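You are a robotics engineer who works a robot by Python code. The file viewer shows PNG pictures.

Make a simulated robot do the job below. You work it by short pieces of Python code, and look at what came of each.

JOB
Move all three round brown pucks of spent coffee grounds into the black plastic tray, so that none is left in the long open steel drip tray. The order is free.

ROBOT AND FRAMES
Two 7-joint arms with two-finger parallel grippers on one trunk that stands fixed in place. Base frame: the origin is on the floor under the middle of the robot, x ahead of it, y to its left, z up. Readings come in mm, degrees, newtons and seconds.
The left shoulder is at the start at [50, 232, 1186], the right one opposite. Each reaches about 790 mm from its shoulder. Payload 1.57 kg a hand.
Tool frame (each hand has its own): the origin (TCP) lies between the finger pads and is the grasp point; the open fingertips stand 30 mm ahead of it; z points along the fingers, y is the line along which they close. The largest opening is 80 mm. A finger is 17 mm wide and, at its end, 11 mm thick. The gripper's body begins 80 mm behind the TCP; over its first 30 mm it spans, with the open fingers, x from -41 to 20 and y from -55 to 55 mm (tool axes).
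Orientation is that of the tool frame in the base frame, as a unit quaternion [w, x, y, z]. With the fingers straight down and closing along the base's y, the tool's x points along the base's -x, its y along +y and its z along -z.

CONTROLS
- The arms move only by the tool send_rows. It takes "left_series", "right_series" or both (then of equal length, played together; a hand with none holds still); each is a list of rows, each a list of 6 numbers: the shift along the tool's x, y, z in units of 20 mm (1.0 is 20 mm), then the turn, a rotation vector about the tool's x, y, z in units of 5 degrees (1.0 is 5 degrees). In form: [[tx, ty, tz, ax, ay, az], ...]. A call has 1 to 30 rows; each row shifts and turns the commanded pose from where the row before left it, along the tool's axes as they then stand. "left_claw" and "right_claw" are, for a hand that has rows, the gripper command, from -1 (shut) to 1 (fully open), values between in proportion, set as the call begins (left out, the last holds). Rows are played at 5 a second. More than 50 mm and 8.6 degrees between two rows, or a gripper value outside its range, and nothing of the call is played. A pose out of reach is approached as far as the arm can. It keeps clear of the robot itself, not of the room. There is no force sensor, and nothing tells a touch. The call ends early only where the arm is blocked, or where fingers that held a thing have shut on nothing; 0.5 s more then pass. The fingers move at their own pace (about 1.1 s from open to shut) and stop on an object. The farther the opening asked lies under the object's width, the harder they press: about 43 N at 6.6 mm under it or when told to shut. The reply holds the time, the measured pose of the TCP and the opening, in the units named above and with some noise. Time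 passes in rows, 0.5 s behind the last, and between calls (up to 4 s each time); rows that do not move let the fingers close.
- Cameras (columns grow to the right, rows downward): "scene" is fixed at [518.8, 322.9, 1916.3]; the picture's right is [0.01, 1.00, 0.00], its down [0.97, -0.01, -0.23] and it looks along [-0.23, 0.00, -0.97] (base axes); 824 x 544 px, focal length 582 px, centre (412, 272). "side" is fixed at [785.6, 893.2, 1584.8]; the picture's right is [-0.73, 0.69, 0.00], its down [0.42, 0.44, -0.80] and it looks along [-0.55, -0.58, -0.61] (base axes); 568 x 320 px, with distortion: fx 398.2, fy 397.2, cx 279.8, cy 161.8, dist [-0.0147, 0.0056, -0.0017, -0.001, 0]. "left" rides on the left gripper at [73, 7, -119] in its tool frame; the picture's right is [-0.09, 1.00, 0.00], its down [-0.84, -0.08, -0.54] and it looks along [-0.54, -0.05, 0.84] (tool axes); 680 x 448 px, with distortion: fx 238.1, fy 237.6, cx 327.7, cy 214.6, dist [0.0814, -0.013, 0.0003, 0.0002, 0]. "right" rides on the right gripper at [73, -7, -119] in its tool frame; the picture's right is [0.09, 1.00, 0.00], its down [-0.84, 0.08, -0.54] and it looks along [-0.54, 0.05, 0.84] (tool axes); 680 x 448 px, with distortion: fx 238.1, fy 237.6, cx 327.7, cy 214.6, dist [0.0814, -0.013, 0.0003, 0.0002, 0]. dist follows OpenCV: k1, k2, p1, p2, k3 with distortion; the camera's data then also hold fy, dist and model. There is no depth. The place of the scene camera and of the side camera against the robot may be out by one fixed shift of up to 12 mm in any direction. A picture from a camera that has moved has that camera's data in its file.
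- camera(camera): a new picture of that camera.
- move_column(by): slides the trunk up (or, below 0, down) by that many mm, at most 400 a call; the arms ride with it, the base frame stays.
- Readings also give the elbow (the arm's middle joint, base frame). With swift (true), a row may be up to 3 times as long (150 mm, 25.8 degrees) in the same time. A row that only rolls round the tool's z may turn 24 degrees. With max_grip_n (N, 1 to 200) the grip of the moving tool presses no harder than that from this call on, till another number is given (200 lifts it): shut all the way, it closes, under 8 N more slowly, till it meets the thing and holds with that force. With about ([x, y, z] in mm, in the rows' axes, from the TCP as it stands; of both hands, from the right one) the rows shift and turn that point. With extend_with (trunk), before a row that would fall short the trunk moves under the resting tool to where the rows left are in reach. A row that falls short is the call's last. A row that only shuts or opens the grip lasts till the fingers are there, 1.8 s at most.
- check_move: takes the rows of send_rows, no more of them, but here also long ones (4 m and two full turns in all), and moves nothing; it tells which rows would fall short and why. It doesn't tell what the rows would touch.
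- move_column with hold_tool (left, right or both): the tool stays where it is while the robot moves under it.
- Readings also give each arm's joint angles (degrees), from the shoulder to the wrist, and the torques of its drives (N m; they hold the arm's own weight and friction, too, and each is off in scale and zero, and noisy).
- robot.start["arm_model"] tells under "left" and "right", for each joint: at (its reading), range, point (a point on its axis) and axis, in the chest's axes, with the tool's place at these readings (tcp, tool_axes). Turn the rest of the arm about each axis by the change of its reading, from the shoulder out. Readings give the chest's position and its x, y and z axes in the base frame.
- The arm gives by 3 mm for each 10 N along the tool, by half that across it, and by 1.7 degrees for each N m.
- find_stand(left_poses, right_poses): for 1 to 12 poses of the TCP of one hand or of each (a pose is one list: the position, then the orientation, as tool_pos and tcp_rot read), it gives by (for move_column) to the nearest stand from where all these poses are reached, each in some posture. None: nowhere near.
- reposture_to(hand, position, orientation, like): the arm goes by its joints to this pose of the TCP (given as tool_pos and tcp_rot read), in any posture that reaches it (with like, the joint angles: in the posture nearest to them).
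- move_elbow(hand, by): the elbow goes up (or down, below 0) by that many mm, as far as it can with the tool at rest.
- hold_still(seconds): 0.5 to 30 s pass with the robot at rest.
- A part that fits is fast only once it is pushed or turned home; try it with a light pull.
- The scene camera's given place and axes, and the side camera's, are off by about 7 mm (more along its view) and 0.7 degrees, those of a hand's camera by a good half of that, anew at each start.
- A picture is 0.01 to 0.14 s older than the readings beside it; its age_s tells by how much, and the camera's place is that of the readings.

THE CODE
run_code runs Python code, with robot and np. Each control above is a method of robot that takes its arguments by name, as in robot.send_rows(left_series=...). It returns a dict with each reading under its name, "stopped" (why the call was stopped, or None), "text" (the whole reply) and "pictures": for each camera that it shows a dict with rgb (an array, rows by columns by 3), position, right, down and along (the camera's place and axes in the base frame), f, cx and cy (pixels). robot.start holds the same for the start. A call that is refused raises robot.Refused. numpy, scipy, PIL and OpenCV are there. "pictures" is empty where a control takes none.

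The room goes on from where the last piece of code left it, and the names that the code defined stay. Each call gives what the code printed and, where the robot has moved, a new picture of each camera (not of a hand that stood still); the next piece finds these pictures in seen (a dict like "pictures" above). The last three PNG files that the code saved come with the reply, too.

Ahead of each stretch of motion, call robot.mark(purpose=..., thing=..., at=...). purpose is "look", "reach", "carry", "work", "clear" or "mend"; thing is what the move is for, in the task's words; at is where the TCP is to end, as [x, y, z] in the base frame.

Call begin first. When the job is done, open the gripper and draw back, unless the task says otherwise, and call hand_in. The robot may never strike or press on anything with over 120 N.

Request:
begin()

```text
The code runs in /workdir/runs/start0.
t: 0.0
left_tool_pos: [289.3, 371.1, 1234.6]
left_tcp_rot: [0.0, 0.001, 1.0, -0.001]
left_opening: 79.8
left_joint angles: [11.0, 125.0, 17.6, 106.4, 133.0, -104.4, 24.2]
left_joint torques: [4.09, 7.12, 4.19, -4.13, 0.04, 0.0, 0.03]
left_elbow: [36.3, 470.1, 1359.8]
right_tool_pos: [346.6, 8.7, 1247.6]
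right_tcp_rot: [0.0, -0.001, 1.0, 0.0]
right_opening: 79.8
right_joint angles: [117.6, 5.8, -69.7, 80.2, -64.2, 115.1, -94.8]
right_joint torques: [12.97, 1.66, 5.08, -1.76, 0.15, -0.08, 0.0]
right_elbow: [309.6, -243.6, 1329.9]
trunk travel left (down, up): [-354.0, 88.0]
chest position: [0.8, -0.6, 1185.3]
chest axes: [[1.0, 0.0002, 0.0], [-0.0002, 1.0, 0.0], [0.0, 0.0, 1.0]]
at 0 s; pictures: scene, right, left, side
```

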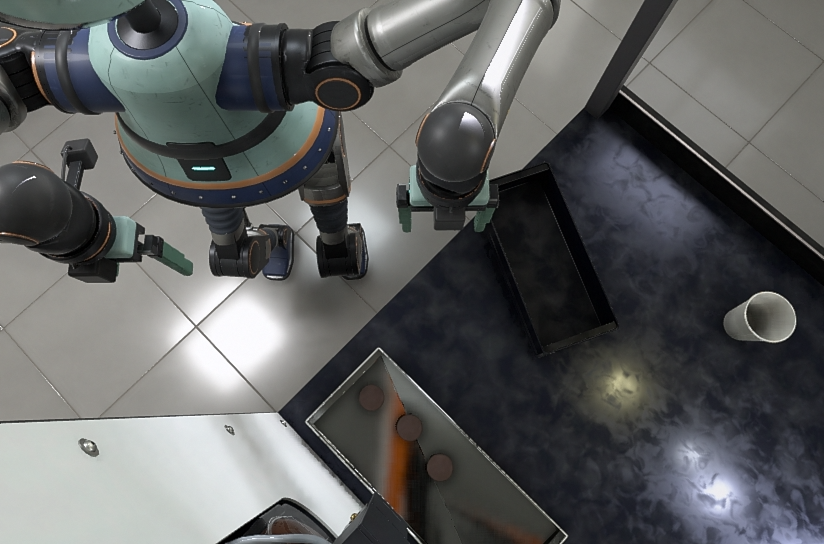

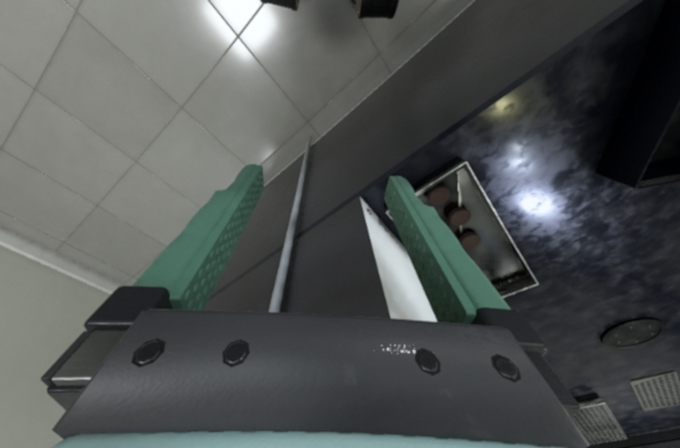

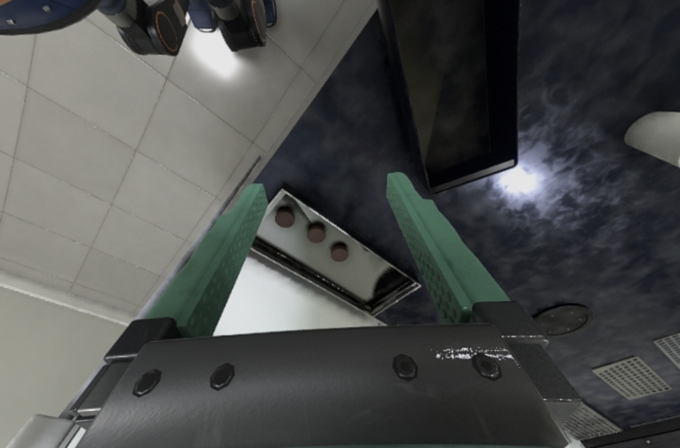

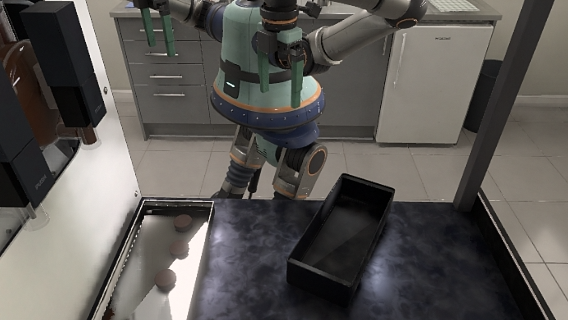

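```python
from PIL import Image
import json
S=robot.start
print(S.keys())
for k,p in S['pictures'].items():
    print(k,{a:(b if a!='rgb' else b.shape) for a,b in p.items()})
print(json.dumps(S['arm_model'],default=str))
def crop(p,box,s,name,gamma=1.0):
    a=p['rgb'].astype(float)/255
    im=Image.fromarray((a**gamma*255).astype(np.uint8)).crop(box); im=im.resize((int(im.width*s),int(im.height*s)),Image.BICUBIC); im.save(name)
P=S['pictures']
crop(P['scene'],(270,320,600,544),4,'a.png',0.7)
crop(P['side'],(0,120,290,320),4,'b.png',0.8)
crop(P['left'],(230,160,450,340),5,'c.png',0.8)
```

```text
dict_keys(['stopped', 'text', 't', 'left_tool_pos', 'left_tcp_rot', 'left_opening', 'left_joint angles', 'left_joint torques', 'left_elbow', 'right_tool_pos', 'right_tcp_rot', 'right_opening', 'right_joint angles', 'right_joint torques', 'right_elbow', 'trunk travel left (down, up)', 'chest position', 'chest axes', 'pictures', 'arm_model'])
scene {'position': array([ 518.8,  322.9, 1916.3]), 'right': array([0.0113, 0.9999, 0.    ]), 'down': array([ 0.9731, -0.011 , -0.23  ]), 'along': array([-0.23  ,  0.0026, -0.9732]), 'f': 581.6, 'cx': 412.0, 'cy': 272.0, 'age_s': 0.032, 'rgb': (544, 824, 3)}
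right {'position': array([ 273.7,    1.9, 1367.6]), 'right': array([-9.260e-02,  9.957e-01, -2.000e-04]), 'down': array([0.8358, 0.0779, 0.5435]), 'along': array([ 0.5413,  0.0502, -0.8393]), 'f': 238.1, 'cx': 327.7, 'cy': 214.6, 'fy': 237.6, 'dist': array([ 0.0814, -0.013 ,  0.0003,  0.0002,  0.    ]), 'model': 'radial', 'age_s': 0.019, 'rgb': (448, 680, 3)}
left {'position': array([ 217.2,  378.5, 1352.4]), 'right': array([8.90e-02, 9.96e-01, 6.00e-04]), 'down': array([ 0.8377, -0.0752,  0.541 ]), 'along': array([ 0.5389, -0.0476, -0.841 ]), 'f': 238.1, 'cx': 327.7, 'cy': 214.6, 'fy': 237.6, 'dist': array([ 0.0814, -0.013 ,  0.0003,  0.0002,  0.    ]), 'model': 'radial', 'age_s': 0.029, 'rgb': (448, 680, 3)}
side {'position': array([ 785.6,  893.2, 1584.8]), 'right': array([-0.7262,  0.6875,  0.    ]), 'down': array([ 0.417 ,  0.4405, -0.795 ]), 'along': array([-0.5466, -0.5773, -0.6066]), 'f': 398.2, 'cx': 279.8, 'cy': 161.8, 'fy': 397.2, 'dist': array([-0.0147,  0.0056, -0.0017, -0.001 ,  0.    ]), 'model': 'radial', 'age_s': 0.039, 'rgb': (320, 568, 3)}
{"left": {"at": [11.01, 124.99, 17.57, 106.4, 132.96, -104.4, 24.24], "range": [[-66.0, 170.0], [-23.0, 147.0], [-147.0, 147.0], [2.0, 144.0], [-164.0, 164.0], [-115.0, 115.0], [-172.0, 172.0]], "point": [[50.0, 167.7, 0.0], [50.0, 232.1, 0.0], [40.3, 304.5, 49.7], [35.5, 469.9, 174.3], [119.0, 448.4, 210.1], [290.2, 371.4, 258.4], [290.2, 371.4, 203.4]], "axis": [[0.0, -1.0, 0.0], [0.9816, 0.0, 0.1911], [0.1096, -0.8193, -0.5628], [0.4456, 0.5467, -0.709], [-0.8833, 0.3973, -0.2488], [-0.4103, -0.912, 0.0002], [0.0001, 0.0002, 1.0]], "slides": [false, false, false, false, false, false, false], "tcp": [290.2, 371.4, 48.4], "tool_axes": [[-1.0, -0.0004, 0.0001], [-0.0004, 1.0, -0.0002], [-0.0001, -0.0002, -1.0]]}, "right":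 {"at": [117.59, 5.82, -69.74, 80.2, -64.2, 115.06, -94.78], "range": [[-66.0, 170.0], [-23.0, 147.0], [-147.0, 147.0], [2.0, 144.0], [-164.0, 164.0], [-115.0, 115.0], [-172.0, 172.0]], "point": [[50.0, -167.7, 0.0], [50.0, -232.1, 0.0], [127.9, -241.1, 40.7], [308.2, -243.3, 142.7], [332.7, -166.2, 189.3], [347.2, 8.7, 271.5], [347.3, 8.7, 216.5]], "axis": [[0.0, -1.0, 0.0], [0.4631, 0.0, -0.8863], [0.8817, -0.1015, 0.4607], [-0.4656, -0.3445, 0.8152], [0.0753, 0.9024, 0.4243], [-0.9965, 0.0832, -0.0001], [0.0002, 0.0009, -1.0]], "slides": [false, false, false, false, false, false, false], "tcp": [347.3, 8.9, 61.5], "tool_axes": [[-1.0, -0.0002, -0.0002], [-0.0002, 1.0, 0.0009], [0.0002, 0.0009, -1.0]]}}
at 0 s; pictures: a.png, b.png, c.png
```

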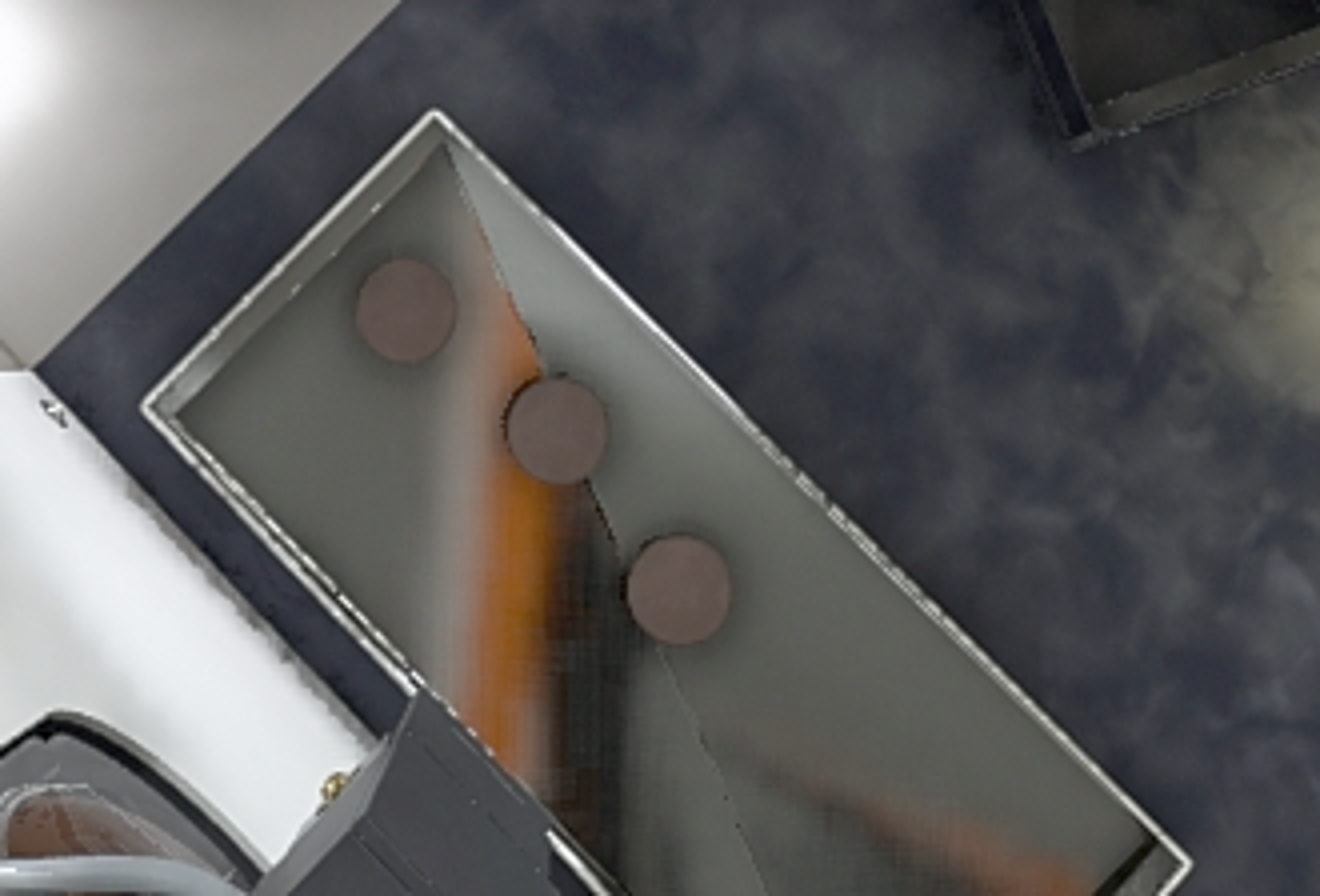

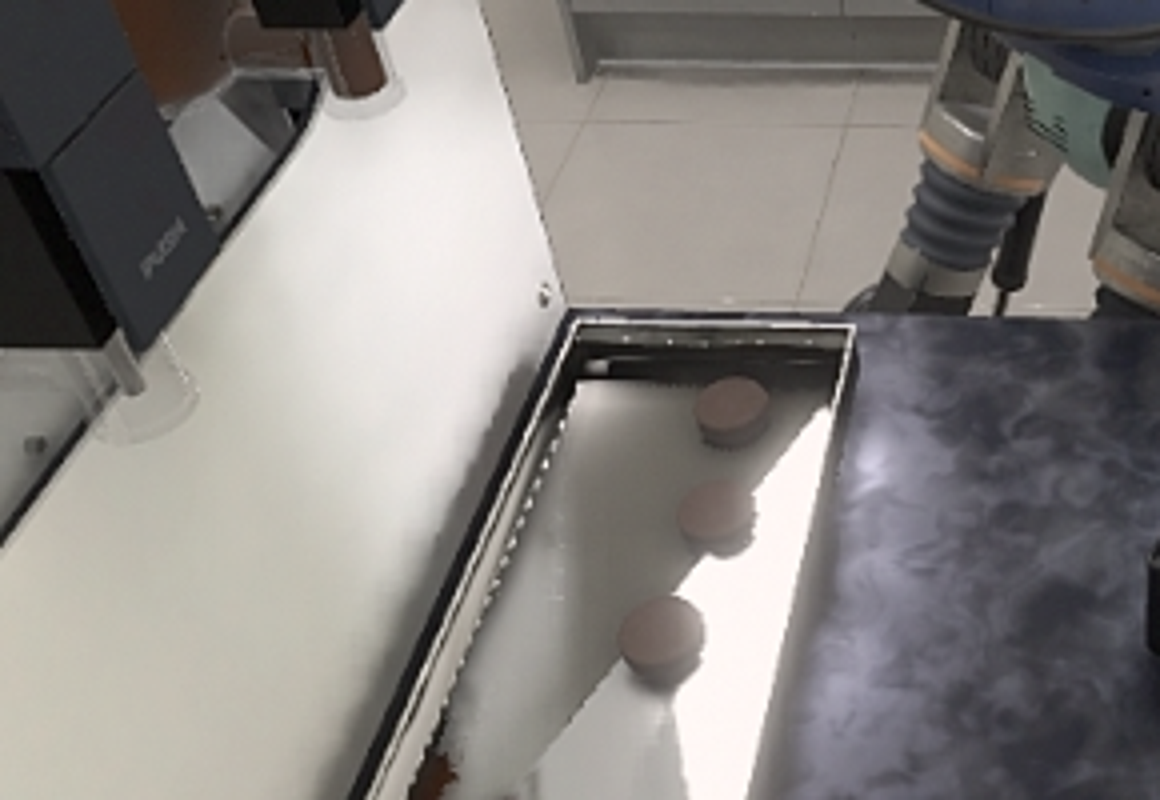

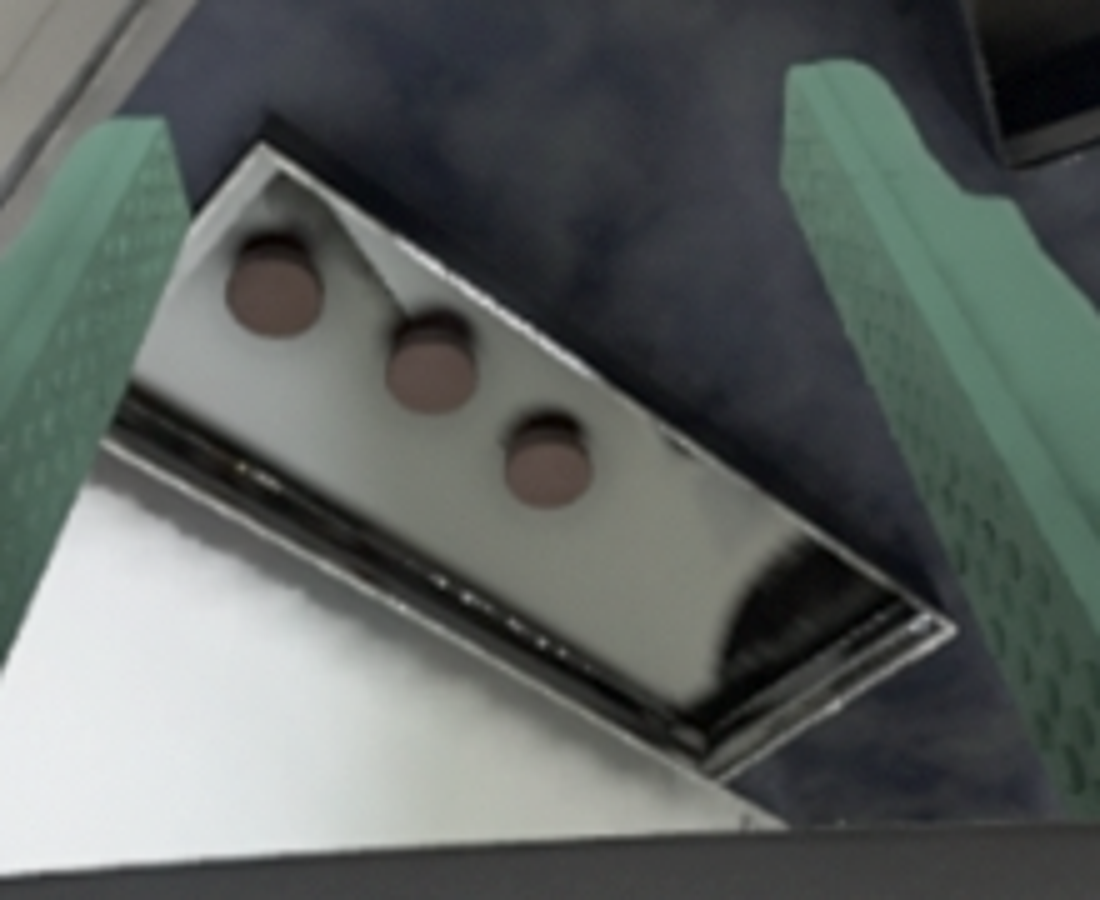

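```python
import cv2
def ray(p,u,v):
    K=np.array([[p['f'],0,p['cx']],[0,p.get('fy',p['f']),p['cy']],[0,0,1]])
    d=p.get('dist',np.zeros(5))
    xy=cv2.undistortPointsIter(np.array([[[u,v]]],float),K,np.array(d,float),None,None,(3,100,1e-9))[0,0]
    r=p['right']*xy[0]+p['down']*xy[1]+p['along']
    return np.array(p['position'],float),r/np.linalg.norm(r)
def proj(p,X):
    X=np.atleast_2d(np.array(X,float))-p['position']
    C=np.stack([X@p['right'],X@p['down'],X@p['along']],1)
    K=np.array([[p['f'],0,p['cx']],[0,p.get('fy',p['f']),p['cy']],[0,0,1]])
    uv,_=cv2.projectPoints(C,np.zeros(3),np.zeros(3),K,np.array(p.get('dist',np.zeros(5)),float))
    return uv[:,0]
def tri(obs):
    A=np.zeros((3,3));b=np.zeros(3);R=[]
    for p,u,v in obs:
        o,d=ray(p,u,v);M=np.eye(3)-np.outer(d,d);A+=M;b+=M@o;R.append((o,M))
    X=np.linalg.solve(A,b)
    return X.round(1),[round(float(np.linalg.norm(M@(X-o))),1) for o,M in R]
def onz(p,u,v,z):
    o,d=ray(p,u,v);return o+d*(z-o[2])/d[2]
sc=lambda x,y:(P['scene'],270+x/4-.5,320+y/4-.5)
sd=lambda x,y:(P['side'],x/4-.5,120+y/4-.5)
lf=lambda x,y:(P['left'],230+x/5-.5,160+y/5-.5)
pts={'p1':[sc(405,311),sd(732,403),lf(274,294)],'p2':[sc(557,431),sd(717,511),lf(431,374)],'p3':[sc(680,589),sd(662,632),lf(548,471)],
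'rimA':[sc(436,112),sd(855,326),lf(262,144)],'rimB':[sc(143,406),sd(574,320)],'rimC':[sc(1192,864),lf(957,629)]}
for k,o in pts.items():
    print(k,tri(o))
    if len(o)==3: print('   ',tri(o[:2]),tri(o[1:]),tri([o[0],o[2]]))
crop(P['scene'],(440,130,680,390),4,'a.png',0.5)
crop(P['side'],(0,0,200,260),4,'b.png',0.6)
crop(P['scene'],(150,400,450,544),4,'c.png',0.6)
```

```text
p1 (array([499.1, 255.9, 909.9]), [2.8, 2.3, 2.4])
    (array([497.2, 253.3, 904.4]), [0.7, 0.7]) (array([499.8, 258.1, 911.2]), [1.6, 1.6]) (array([498.6, 255.6, 914.2]), [2.0, 2.0])
p2 (array([549.5, 320. , 909.8]), [3.4, 2.5, 2.8])
    (array([547.5, 317.3, 902.9]), [0.4, 0.4]) (array([550.5, 322.3, 911. ]), [1.8, 1.8]) (array([547.9, 319.3, 915.9]), [2.2, 2.2])
p3 (array([612.9, 370.2, 911. ]), [3.6, 2.6, 2.9])
    (array([611.4, 367.6, 903.5]), [0.3, 0.3]) (array([614. , 372.6, 912.2]), [1.7, 1.7]) (array([610.7, 369.1, 917.3]), [2.3, 2.3])
rimA (array([417.4, 269.4, 928.1]), [2.5, 1.5, 2.1])
    (array([415.3, 267.2, 923.7]), [0.3, 0.3]) (array([418.3, 271.2, 929. ]), [1.0, 1.0]) (array([417.1, 269.3, 932.1]), [1.9, 1.9])
rimB (array([536. , 146. , 923.9]), [0.7, 0.7])
rimC (array([712.5, 565.7, 938.8]), [2.4, 2.4])
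at 0 s; pictures: a.png, b.png, c.png
```

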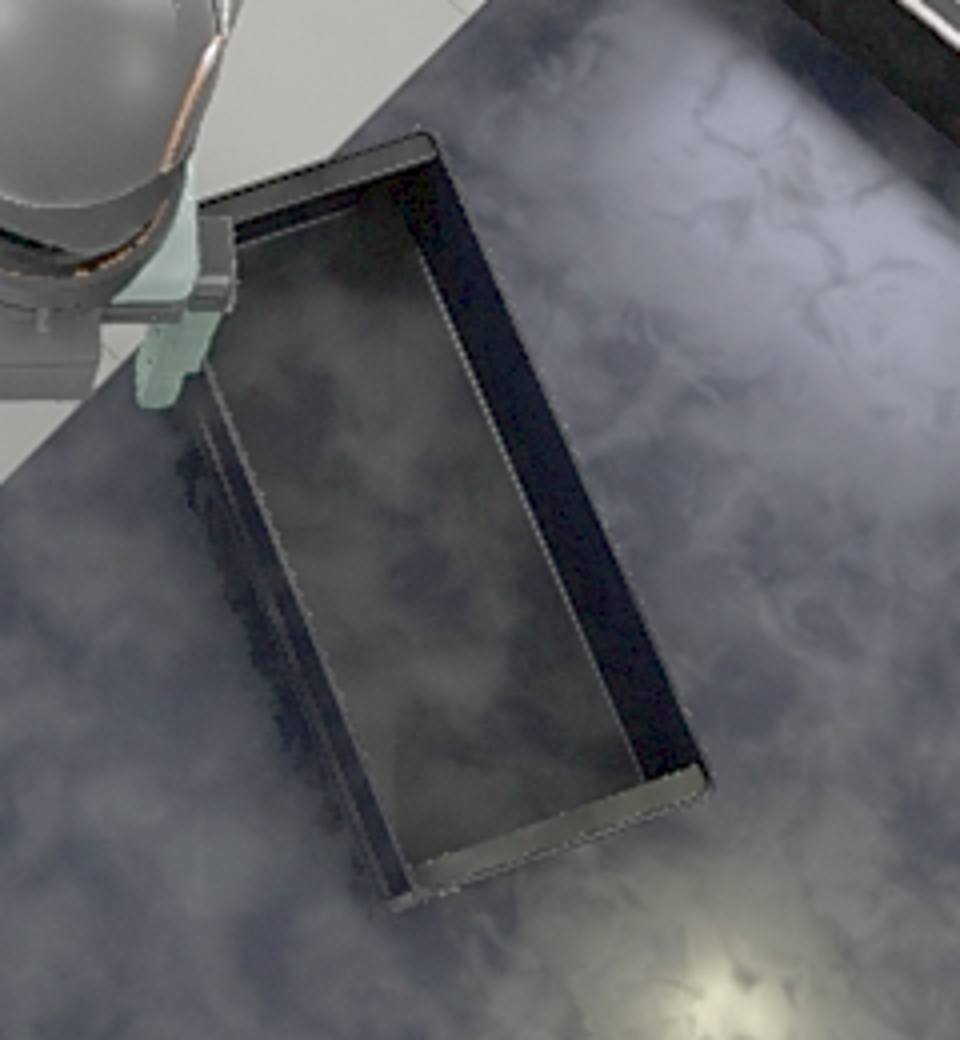

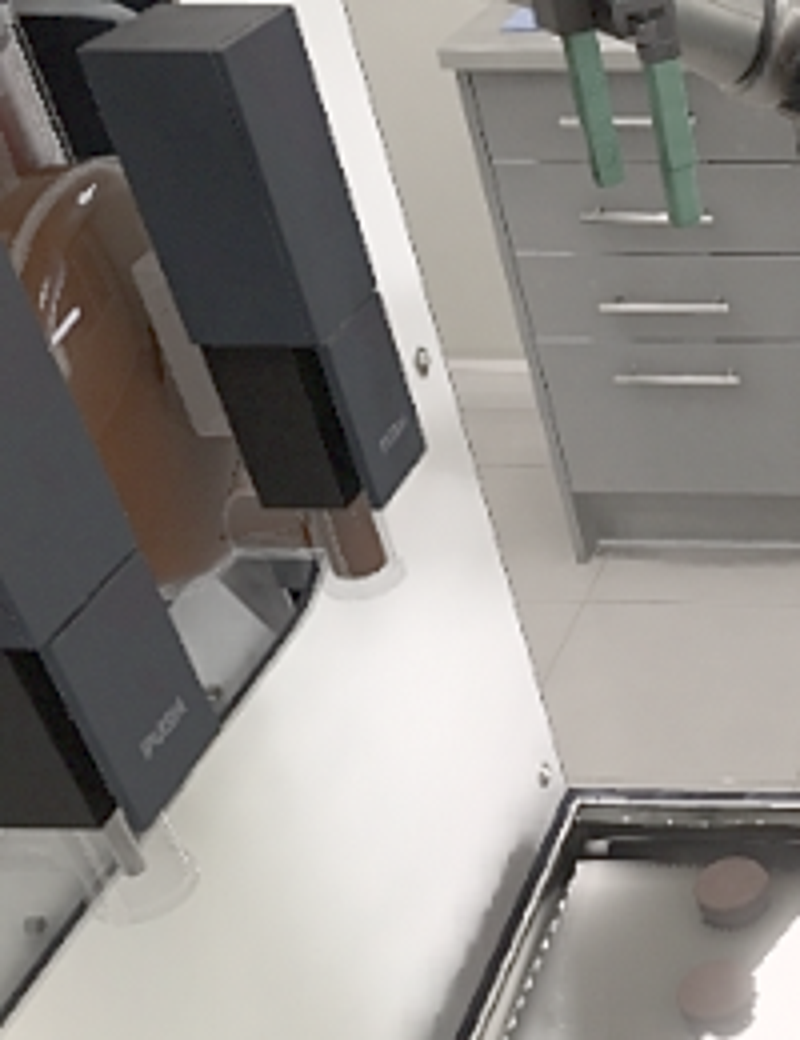

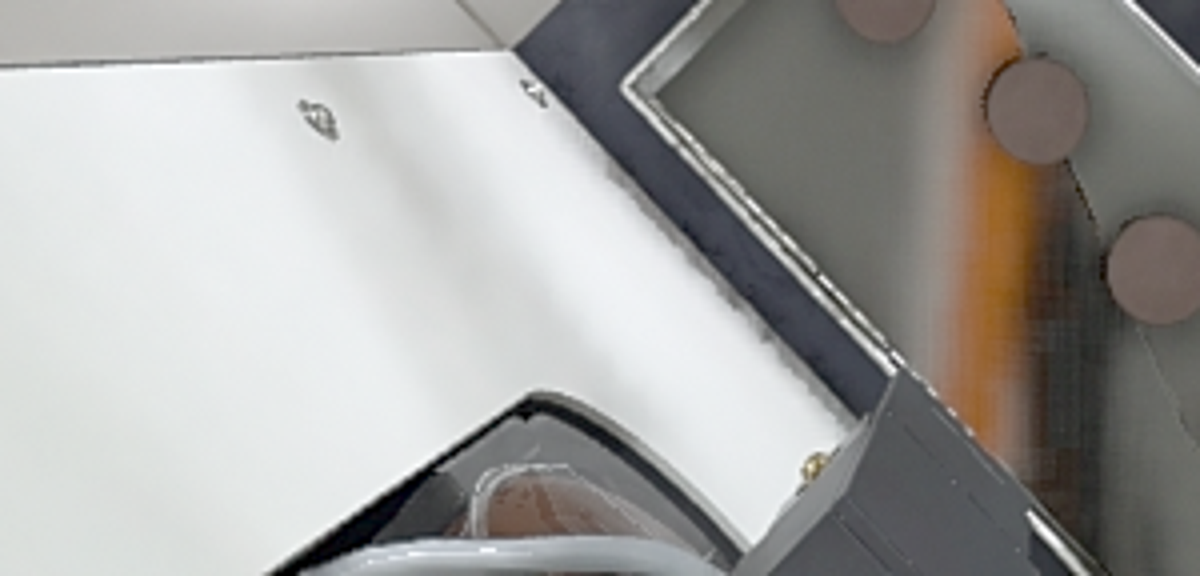

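```python
s,d,l,r=P['scene'],P['side'],P['left'],P['right']
print('tap low corner',tri([(s,374.5,492),(d,106,112)]))
print('tap seam corner',tri([(s,150+840/4-.5,400+500/4-.5),(d,377/4-.5,290/4-.5)]))
print('wall foot',tri([(s,150+513/4-.5,400+48/4-.5),(d,568/4-.5,790/4-.5)]))
print('screw',tri([(s,150+533/4-.5,400+93/4-.5),(d,545/4-.5,775/4-.5)]))
print('screw2',tri([(s,150+319/4-.5,400+119/4-.5),(d,423/4-.5,360/4-.5)]))
crop(d,(260,150,420,320),6,'a.png',0.5)
crop(l,(360,0,560,220),5,'b.png',0.5)
crop(r,(350,140,560,320),5,'c.png',0.7)
```

```text
tap low corner (array([ 603. ,  282.3, 1253.3]), [1.8, 1.8])
tap seam corner (array([ 612.4,  276.7, 1325.5]), [12.5, 12.5])
wall foot (array([520. ,  91.4, 885.8]), [0.4, 0.4])
screw (array([537.5, 108.6, 920.7]), [0.3, 0.3])
screw2 (array([ 538. ,  107.8, 1206.9]), [1.1, 1.1])
at 0 s; pictures: a.png, b.png, c.png
```

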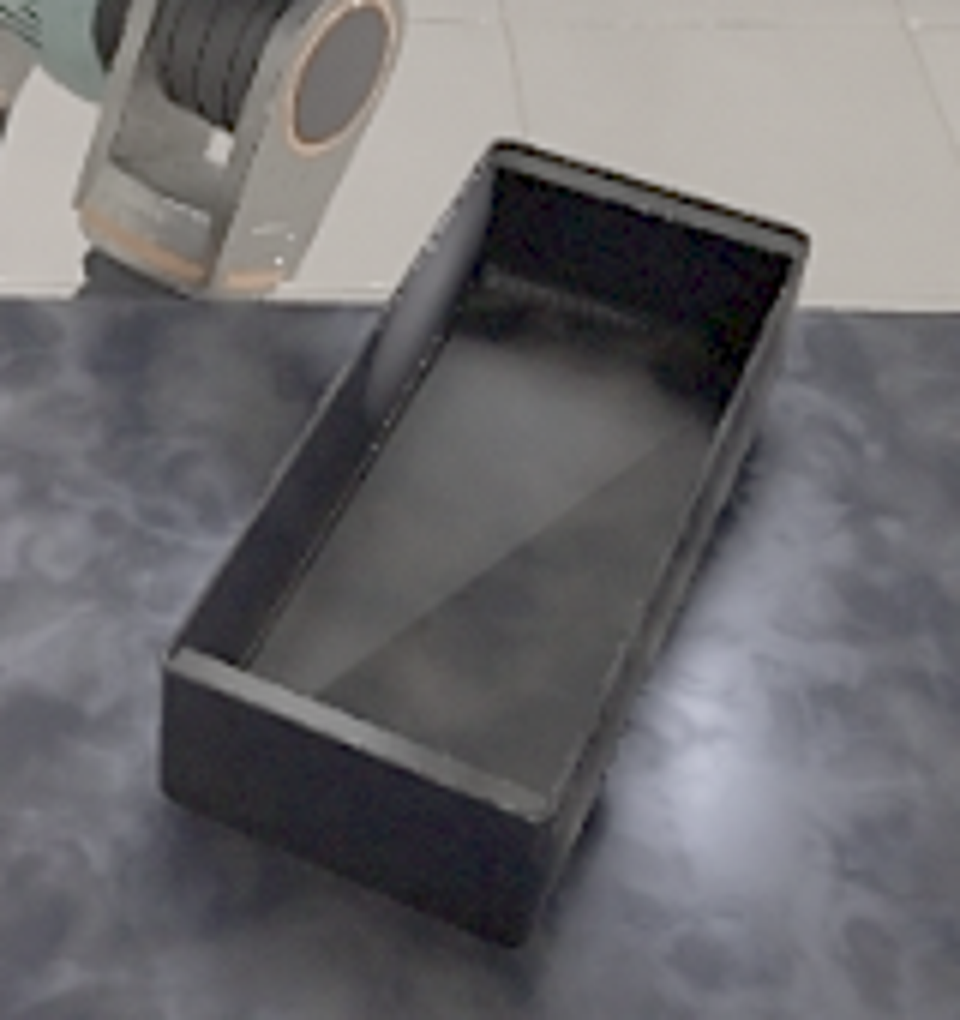

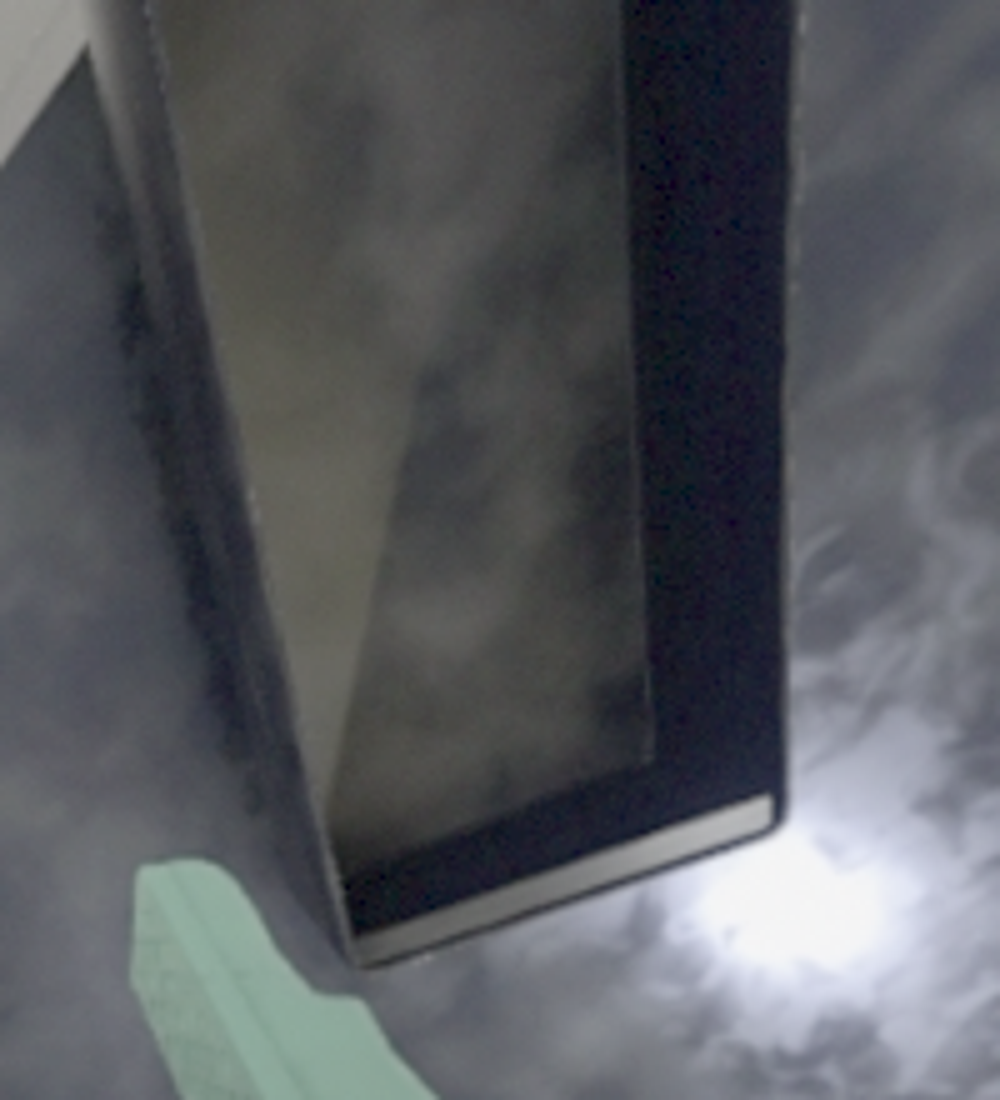

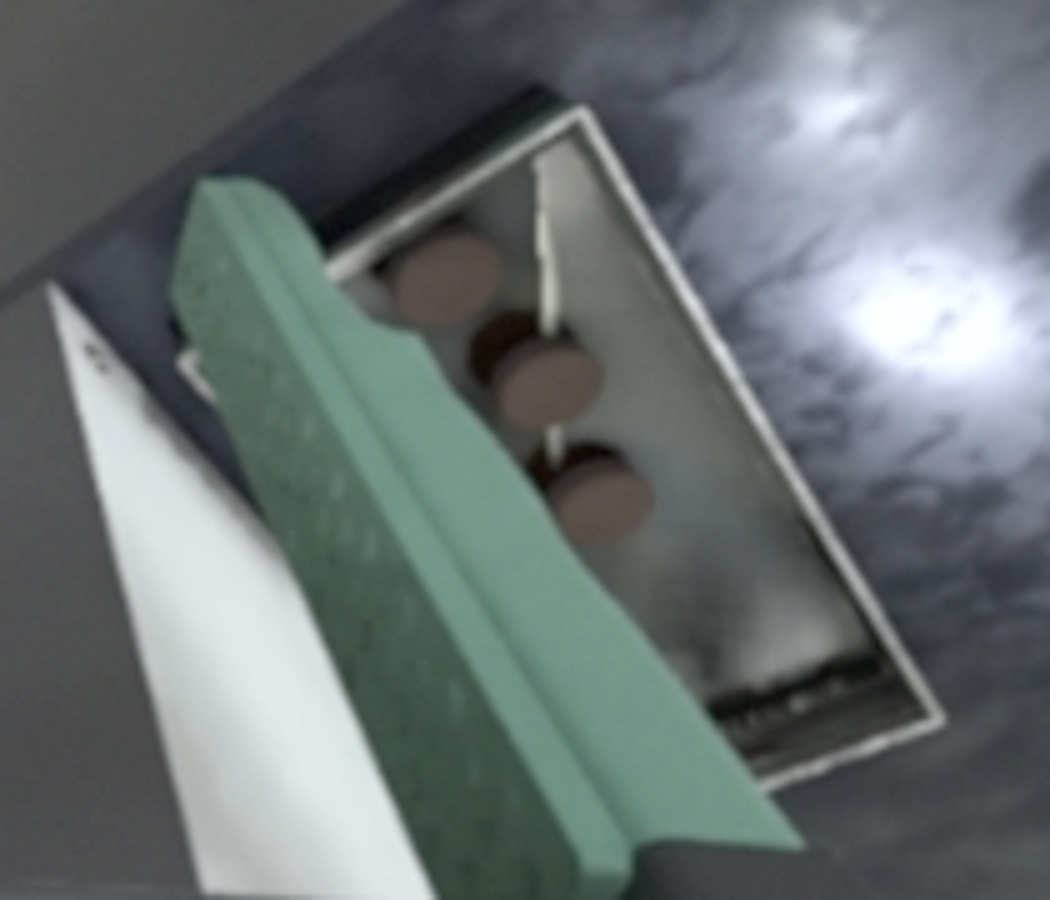

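```python
from scipy.spatial.transform import Rotation as Rot
from scipy.optimize import least_squares
sd2=lambda x,y:(d,260+x/6-.5,150+y/6-.5)
sc2=lambda x,y:(s,440+x/4-.5,130+y/4-.5)
lf2=lambda x,y:(l,360+x/5-.5,y/5-.5)
rt=lambda x,y:(r,350+x/5-.5,140+y/5-.5)
pts['p1'].append(rt(447,278));pts['p2'].append(rt(550,385));pts['p3'].append(rt(603,506))
pts['rimA'].append(rt(584,106));pts['rimC'].append(rt(944,719));pts['rimB'].append(rt(178,360))
pts['wall']=[(s,150+513/4-.5,400+48/4-.5),(d,568/4-.5,790/4-.5),rt(49,284)]
pts['bA']=[sc2(392,908),sd2(165,660),lf2(357,970)]
pts['bB']=[sc2(714,788),sd2(548,825),lf2(787,825)]
pts['bC']=[sc2(432,130),sd2(810,235)]
for k,o in pts.items(): print(k,tri(o))
z=tri(pts['bC'])[0][2]
print('bD',onz(*sd2(493,140),z))
print('b foot',onz(*sd2(163,792),886),onz(*sd2(522,950),886))
print('b floor corner',onz(*lf2(652,762),893))
crop(s,(380,170,520,250),8,'a.png',0.7)
crop(d,(130,0,320,120),6,'b.png',0.7)
crop(s,(120,220,220,290),10,'c.png',0.7)
def q2R(q): return Rot.from_quat([q[1],q[2],q[3],q[0]])
for h in ['left','right']:
    R=q2R(S[h+'_tcp_rot']);t=np.array(S[h+'_tool_pos'])
    for sy in (-1,1):
        X=t+R.apply([0,sy*45.5,30]); print(h,sy,proj(s,X),proj(d,X),proj(P[h],X))
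```

```text
p1 (array([498.2, 257.5, 912. ]), [4.0, 2.5, 2.0, 3.5])
p2 (array([548.2, 321.3, 911.3]), [4.2, 2.8, 2.8, 3.8])
p3 (array([611.8, 371.3, 912.3]), [4.3, 2.8, 2.7, 3.2])
rimA (array([416.1, 270.9, 930.1]), [3.5, 2.5, 2.2, 4.7])
rimB (array([536.7, 149.4, 928.7]), [2.7, 1.7, 1.8])
rimC (array([710.5, 566.5, 937.6]), [3.9, 2.7, 4.5])
wall (array([521.8,  95.6, 892.5]), [3.3, 2.2, 2.4])
bA (array([434.9, 537.9, 965.7]), [10.3, 3.8, 7.3])
bB (array([392.3, 666. , 969. ]), [4.5, 2.3, 4.0])
bC (array([ 98.4, 565.4, 963. ]), [1.7, 1.7])
bD [144.82402435 440.13008581 963.        ]
b foot [428.15197015 536.55088556 886.        ] [385.98830621 661.20213649 886.        ]
b floor corner [397.57005519 672.25193982 893.        ]
left -1 [[412.03553436 225.35807894]] [[265.48575505  87.61719351]] [[260.47202377 192.05453623]]
left 1 [[483.00198551 224.77141884]] [[296.5190824 103.2253746]] [[393.41085034 181.40251835]]
right -1 [[119.34144833 269.71643732]] [[152.10952542  42.26602251]] [[261.27351495 180.13916229]]
right 1 [[193.06556409 268.76422525]] [[171.35513316  52.40725168]] [[392.45167481 190.96617873]]
at 0 s; pictures: a.png, b.png, c.png
```

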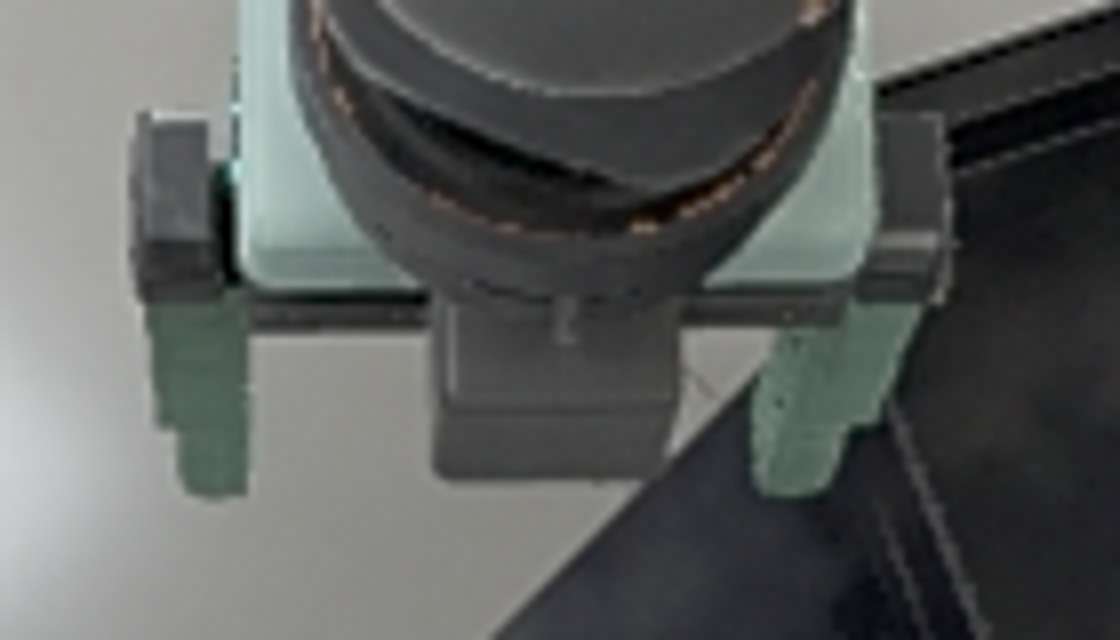

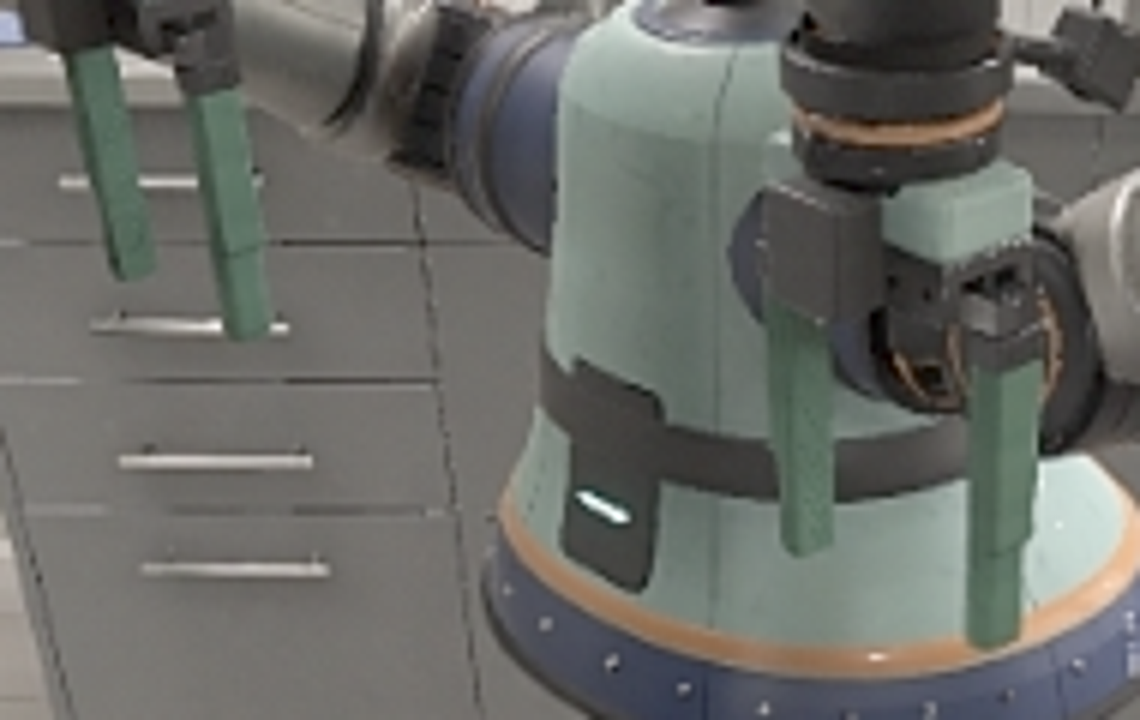

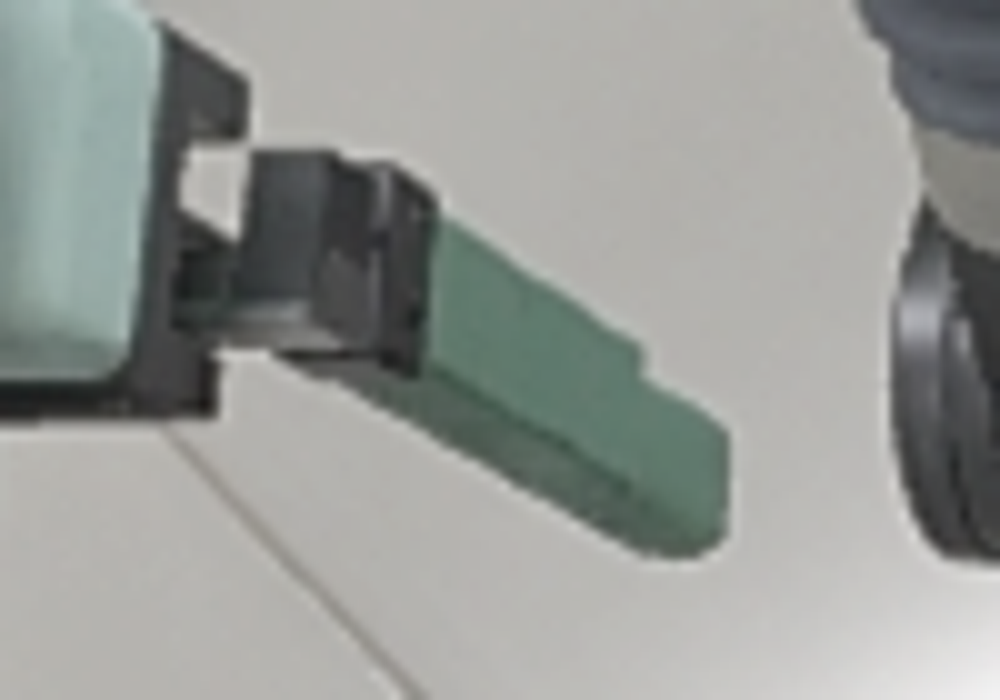

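```python
for k,p in P.items(): p['name']=k
names=['scene','side','left','right']
def adj(p,c):
    B=np.stack([p['right'],p['down'],p['along']],1)
    B2=B@Rot.from_rotvec(np.radians(c[3:])).as_matrix()
    q=dict(p);q['position']=np.array(p['position'])+B@c[:3];q['right'],q['down'],q['along']=B2.T
    return q
def toolpt(St,h,v): return np.array(St[h+'_tool_pos'])+q2R(St[h+'_tcp_rot']).apply(v)
known=[(s,380+248/8-.5,170+495/8-.5,toolpt(S,'left',[-7,-40,30])),
(s,380+790/8-.5,170+496/8-.5,toolpt(S,'left',[-7,45,30])),
(d,130+808/6-.5,546/6-.5,toolpt(S,'left',[0,-45,30])),(d,130+995/6-.5,638/6-.5,toolpt(S,'left',[0,45,30])),
(d,130+133/6-.5,272/6-.5,toolpt(S,'right',[0,-45,30])),(d,130+248/6-.5,331/6-.5,toolpt(S,'right',[0,45,30]))]
def BA(pts,known,level):
    keys=list(pts)
    x0=np.concatenate([np.zeros(24)]+[tri(pts[k])[0] for k in keys])
    def f(x):
        C={n:x[6*i:6*i+6] for i,n in enumerate(names)};X={k:x[24+3*i:27+3*i] for i,k in enumerate(keys)}
        res=[]
        for n in names:
            sg=[8,8,10,.5,.5,.5] if n in('scene','side') else [2.3,2.3,3,.3,.3,.3]
            res+=list(C[n]/sg)
        for k in keys:
            w=1.5 if k[0]=='b' else .5
            for p,u,v in pts[k]: res+=list((proj(adj(p,C[p['name']]),X[k])[0]-[u,v])/w)
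        for p,u,v,Y in known: res+=list((proj(adj(p,C[p['name']]),Y)[0]-[u,v])/1.2)
        for g in level:
            for k in g[1:]: res.append((X[k][2]-X[g[0]][2])/.5)
        return np.array(res)
    o=least_squares(f,x0,diff_step=None,loss='soft_l1');x=o.x
    cov=np.linalg.inv(o.jac.T@o.jac);sg=np.sqrt(np.diag(cov))
    C={n:x[6*i:6*i+6] for i,n in enumerate(names)};X={k:x[24+3*i:27+3*i] for i,k in enumerate(keys)}
    print('cost',o.cost,len(o.fun))
    for n in names: print(n,C[n].round(2))
    for i,k in enumerate(keys): print(k,X[k].round(1),sg[24+3*i:27+3*i].round(1))
    return C,X
level=[['p1','p2','p3'],['rimA','rimB','rimC'],['bA','bB','bC']]
C,X=BA(pts,known,level)
R0=Rot.from_matrix([[-1,0,0],[0,1,0],[0,0,-1]])
def ori(yaw,lean=0):
    # lean>0: fingers point outward (away from the hand camera's side)
    return Rot.from_euler('z',yaw,degrees=True)*Rot.from_euler('y',-lean,degrees=True)*R0
def R2q(R): x,y,z,w=R.as_quat();return [w,x,y,z]
print(ori(45,10).as_matrix().round(2))
def row(p0,Ra,p1,Rb):
    return list(Ra.inv().apply(np.array(p1)-p0)/20)+list(np.degrees((Ra.inv()*Rb).as_rotvec())/5)
p0=np.array(S['left_tool_pos']);Ra=q2R(S['left_tcp_rot'])
for k in ['p1','p2','p3']:
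  for lean in (0,10):
    g=X[k]+[0,0,15]
    rr=robot.check_move(left_series=[row(p0,Ra,g+[0,0,80],ori(45,lean)),row(g+[0,0,80],ori(45,lean),g,ori(45,lean))])
    print(k,lean,rr['text'])
```

```text
cost 13.071210563254409 108
scene [ 8.02 -1.29 -6.9  -0.01 -0.17 -0.03]
side [ 0.25 -3.96 -5.48  0.04  0.12  0.14]
left [ 0.18 -0.43  1.11  0.04  0.07 -0.14]
right [ 0.78  0.2   4.49 -0.1   0.08  0.46]
p1 [498.1 258.9 914.9] [1.9 1.9 3. ]
p2 [548.1 322.5 914.8] [2.1 1.9 3. ]
p3 [611.9 372.5 914.9] [2.4 2.  3. ]
rimA [416.  272.6 934. ] [1.7 1.7 2.9]
rimB [536.3 151.3 934. ] [2.  2.2 2.9]
rimC [715.3 571.4 934. ] [3.4 2.8 2.9]
wall [521.   97.7 898.2] [2.1 2.5 3.8]
bA [433.6 541.4 970.9] [3.  3.5 3.5]
bB [391.  668.4 970.9] [2.6 3.2 3.5]
bC [ 98.9 570.  970.9] [4.  3.6 3.5]
[[-0.7  -0.71  0.12]
 [-0.7   0.71  0.12]
 [-0.17  0.   -0.98]]
p1 0 every row is in reach
p1 10 every row is in reach
p2 0 left hand would fall short: row 2 (row 2: joint 1, 2 at its end (1 is at the shoulder); short by 28.0 mm and 0.0 degrees; another posture of the arm reaches the last pose; with extend_with the robot looks for a place from which the rows are in reach)
p2 10 every row is in reach
p3 0 left hand would fall short: row 1, 2 (row 1: joint 1, 2 at its end (1 is at the shoulder); short by 48.0 mm and 6.0 degrees; another posture of the arm reaches the last pose; with extend_with the robot looks for a place from which the rows are in reach)
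p3 10 left hand would fall short: row 1, 2 (row 1: joint 1, 2 at its end (1 is at the shoulder); short by 22.0 mm and 3.0 degrees; another posture of the arm reaches the last pose; with extend_with the robot looks for a place from which the rows are in reach)
at 0 s; pictures: scene, side
```

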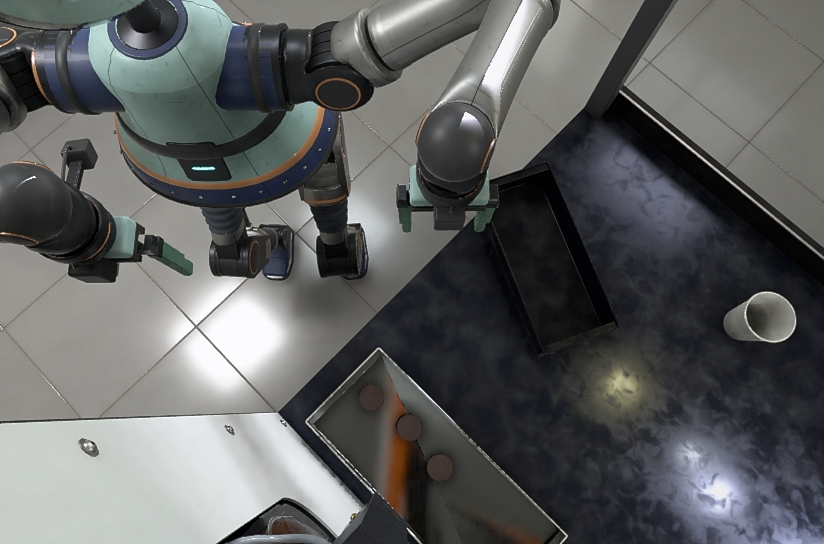

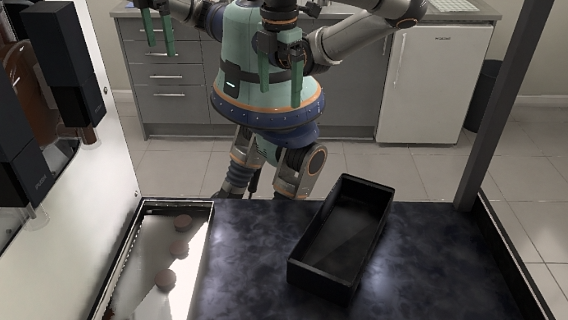

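```python
M=S['arm_model']['left'];q0=np.array(M['at']);PT=np.array(M['point']);AX=np.array(M['axis']);AX/=np.linalg.norm(AX,axis=1)[:,None];RG=np.array(M['range'])
chest=np.array(S['chest position'])
def fk(q,ch=None):
    ch=chest if ch is None else ch
    R=np.eye(3);t=np.zeros(3);ps=[]
    for i in range(7):
        ps.append(R@PT[i]+t+ch)
        Ri=Rot.from_rotvec(AX[i]*np.radians(q[i]-q0[i])).as_matrix()
        t=t+R@(PT[i]-Ri@PT[i]);R=R@Ri
    return R@M['tcp']+t+ch,Rot.from_matrix(R@np.array(M['tool_axes']).T),np.array(ps)
def ik(p,R,qs,w=0.002):
    def f(q):
        a,b,_=fk(q);return np.concatenate([a-p,np.degrees((b*R.inv()).as_rotvec())*4,w*(q-qs)])
    o=least_squares(f,np.clip(qs,RG[:,0]+.1,RG[:,1]-.1),bounds=(RG[:,0],RG[:,1]),max_nfev=60)
    return o.x,np.linalg.norm(o.fun[:6])
bD=X['bA']+X['bC']-X['bB'];bc=(X['bA']+X['bC'])/2;bu=X['bB']-X['bC'];print(np.linalg.norm(bu),np.linalg.norm(X['bA']-X['bB']));bu/=np.linalg.norm(bu);print(bc,bu,np.degrees(np.arctan2(bu[1],bu[0])))
rng=np.random.default_rng(0)
for nm,p,R in [('start',p0,Ra),('p1up',X['p1']+[0,0,90],ori(45,10)),('p3',X['p3']+[0,0,15],ori(45,10)),('tray',bc+bu*60+[0,0,-35],ori(30,10))]:
    print(nm);sol=[]
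    for i in range(14):
        q,e=ik(p,R,rng.uniform(RG[:,0],RG[:,1]))
        if e<1: sol.append(q)
    for q in sorted(sol,key=lambda q:q[1]): print('  ',q.round(0),fk(q)[2][3].round(0))
for k,yaw,lean in [('p3',45,15),('p3',45,20),('p3',45,25),('p3',30,15),('p3',20,15),('p3',20,12),('p3',0,12),('p3',0,15)]:
    g=X[k]+[0,0,15]
    rr=robot.check_move(left_series=[row(p0,Ra,g+[-20,0,80],ori(yaw,lean)),row(g+[-20,0,80],ori(yaw,lean),g,ori(yaw,lean))])
    print(k,yaw,lean,rr['text'])
```

```text
308.1526282954153 133.98703813201297
[266.27881216 555.6928382  970.86065082] [9.47720508e-01 3.19101609e-01 3.24008189e-05] 18.608602750702566
start
   [ 165.  -23.  123.  106. -155.  -85.  -59.] [ 134.  132. 1450.]
   [ 165.  -23.  123.  106. -155.  -85.  -59.] [ 134.  132. 1450.]
   [  -1.  113.   39.  106.  -53.  115. -147.] [  69.  497. 1313.]
   [   8.  120.   24.  106.  130. -109.   28.] [  47.  482. 1342.]
   [  13.  128.   14.  106.  -45.  102. -158.] [  29.  461. 1370.]
   [ 15. 136.   6. 106. 140. -97.  16.] [  15.  435. 1396.]
p1up
   [  65.   38.  -48.   95.   60. -115.   85.] [ 274.  402. 1095.]
   [  67.   40.  -51.   95.   62. -113.   86.] [ 273.  407. 1103.]
   [  68.   40.  -53.   95. -117.  112.  -93.] [ 273.  410. 1108.]
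   [ 119.   41. -126.   95.  101.  -73.   92.] [ 262.  411. 1288.]
   [  86.   46.  -79.   95. -102.   98.  -88.] [ 269.  430. 1173.]
   [-54. 144.  43.  95. 108. -66.  90.] [ 260.  392. 1317.]
p3
   [  96.   -7.  120.   46. -118.  -64.   13.] [ 345.  211. 1207.]
   [  72.   -6.   54.   46.  124.   89. -166.] [ 334.  216. 1103.]
   [ 72.  31. -55.  46.  53. -90.  53.] [ 302.  370. 1116.]
   [ 73.  32. -58.  46.  56. -89.  53.] [ 302.  372. 1119.]
   [  96.   32. -121.   46.  -75.   69. -123.] [ 310.  372. 1204.]
   [ 75.  33. -65.  46.  61. -87.  55.] [ 302.  376. 1128.]
   [  86.   35.  -93.   46.  -97.   78. -123.] [ 304.  382. 1167.]
   [ 84.  35. -87.  46.  78. -80.  57.] [ 303.  382. 1158.]
tray
   [ 89.   5.  97.  99. 102.  80. 104.] [ 342.  278. 1179.]
   [ 91.   5.  99.  99. 100.  79. 104.] [ 342.  279. 1187.]
   [154.  43. 140.  99. -16.  25. 168.] [ 156.  440. 1366.]
   [   2.   46.   38.   99.   41. -115.    7.] [ 72. 453. 992.]
   [-47.  73.  50.  99.  75. -85.  26.] [   9.  518. 1128.]
   [  89.  102.  -98.   99.  -96.   73. -152.] [  11.  524. 1183.]
   [  95.  102. -102.   99.   83.  -74.   28.] [  10.  524. 1177.]
   [  48.  103.  -65.   99.  -89.   64. -151.] [  20.  522. 1225.]
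   [ 121.  104. -122.   99.   78.  -81.   27.] [   8.  521. 1148.]
   [  2. 116. -38.  99. 111. -44.  24.] [  63.  501. 1305.]
   [-25. 136. -39.  99. -20.  26. 172.] [ 150.  444. 1364.]
   [-25. 136. -39.  99. -20.  26. 172.] [ 150.  444. 1364.]
   [-26. 138. -40.  99. -15.  25. 167.] [ 158.  439. 1366.]
   [-31. 142. -42.  99.   4.  24. 153.] [ 181.  422. 1369.]
p3 45 15 left hand would fall short: row 2 (row 2: joint 1, 2 at its end (1 is at the shoulder); short by 61.0 mm and 0.0 degrees; another posture of the arm reaches the last pose; with extend_with the robot looks for a place from which the rows are in reach)
p3 45 20 left hand would fall short: row 2 (row 2: joint 1, 2 at its end (1 is at the shoulder); short by 47.0 mm and 0.0 degrees; another posture of the arm reaches the last pose; with extend_with the robot looks for a place from which the rows are in reach)
p3 45 25 left hand would fall short: row 2 (row 2: joint 1, 2 at its end (1 is at the shoulder); short by 38.0 mm and 0.0 degrees; another posture of the arm reaches the last pose; with extend_with the robot looks for a place from which the rows are in reach)
p3 30 15 left hand would fall short: row 2 (row 2: joint 1, 2 at its end (1 is at the shoulder); short by 42.0 mm and 0.0 degrees; another posture of the arm reaches the last pose; with extend_with the robot looks for a place from which the rows are in reach)
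p3 20 15 left hand would fall short: row 2 (row 2: joint 1, 2 at its end (1 is at the shoulder); short by 32.0 mm and 0.0 degrees; another posture of the arm reaches the last pose; with extend_with the robot looks for a place from which the rows are in reach)
p3 20 12 left hand would fall short: row 2 (row 2: joint 1, 2 at its end (1 is at the shoulder); short by 49.0 mm and 0.0 degrees; another posture of the arm reaches the last pose; with extend_with the robot looks for a place from which the rows are in reach)
p3 0 12 left hand would fall short: row 2 (row 2: joint 1, 2 at its end (1 is at the shoulder); short by 42.0 mm and 0.0 degrees; another posture of the arm reaches the last pose; with extend_with the robot looks for a place from which the rows are in reach)
p3 0 15 left hand would fall short: row 2 (row 2: joint 1, 2 at its end (1 is at the shoulder); short by 27.0 mm and 0.0 degrees; another posture of the arm reaches the last pose; with extend_with the robot looks for a place from which the rows are in reach)
at 0 s; pictures: scene, side
```

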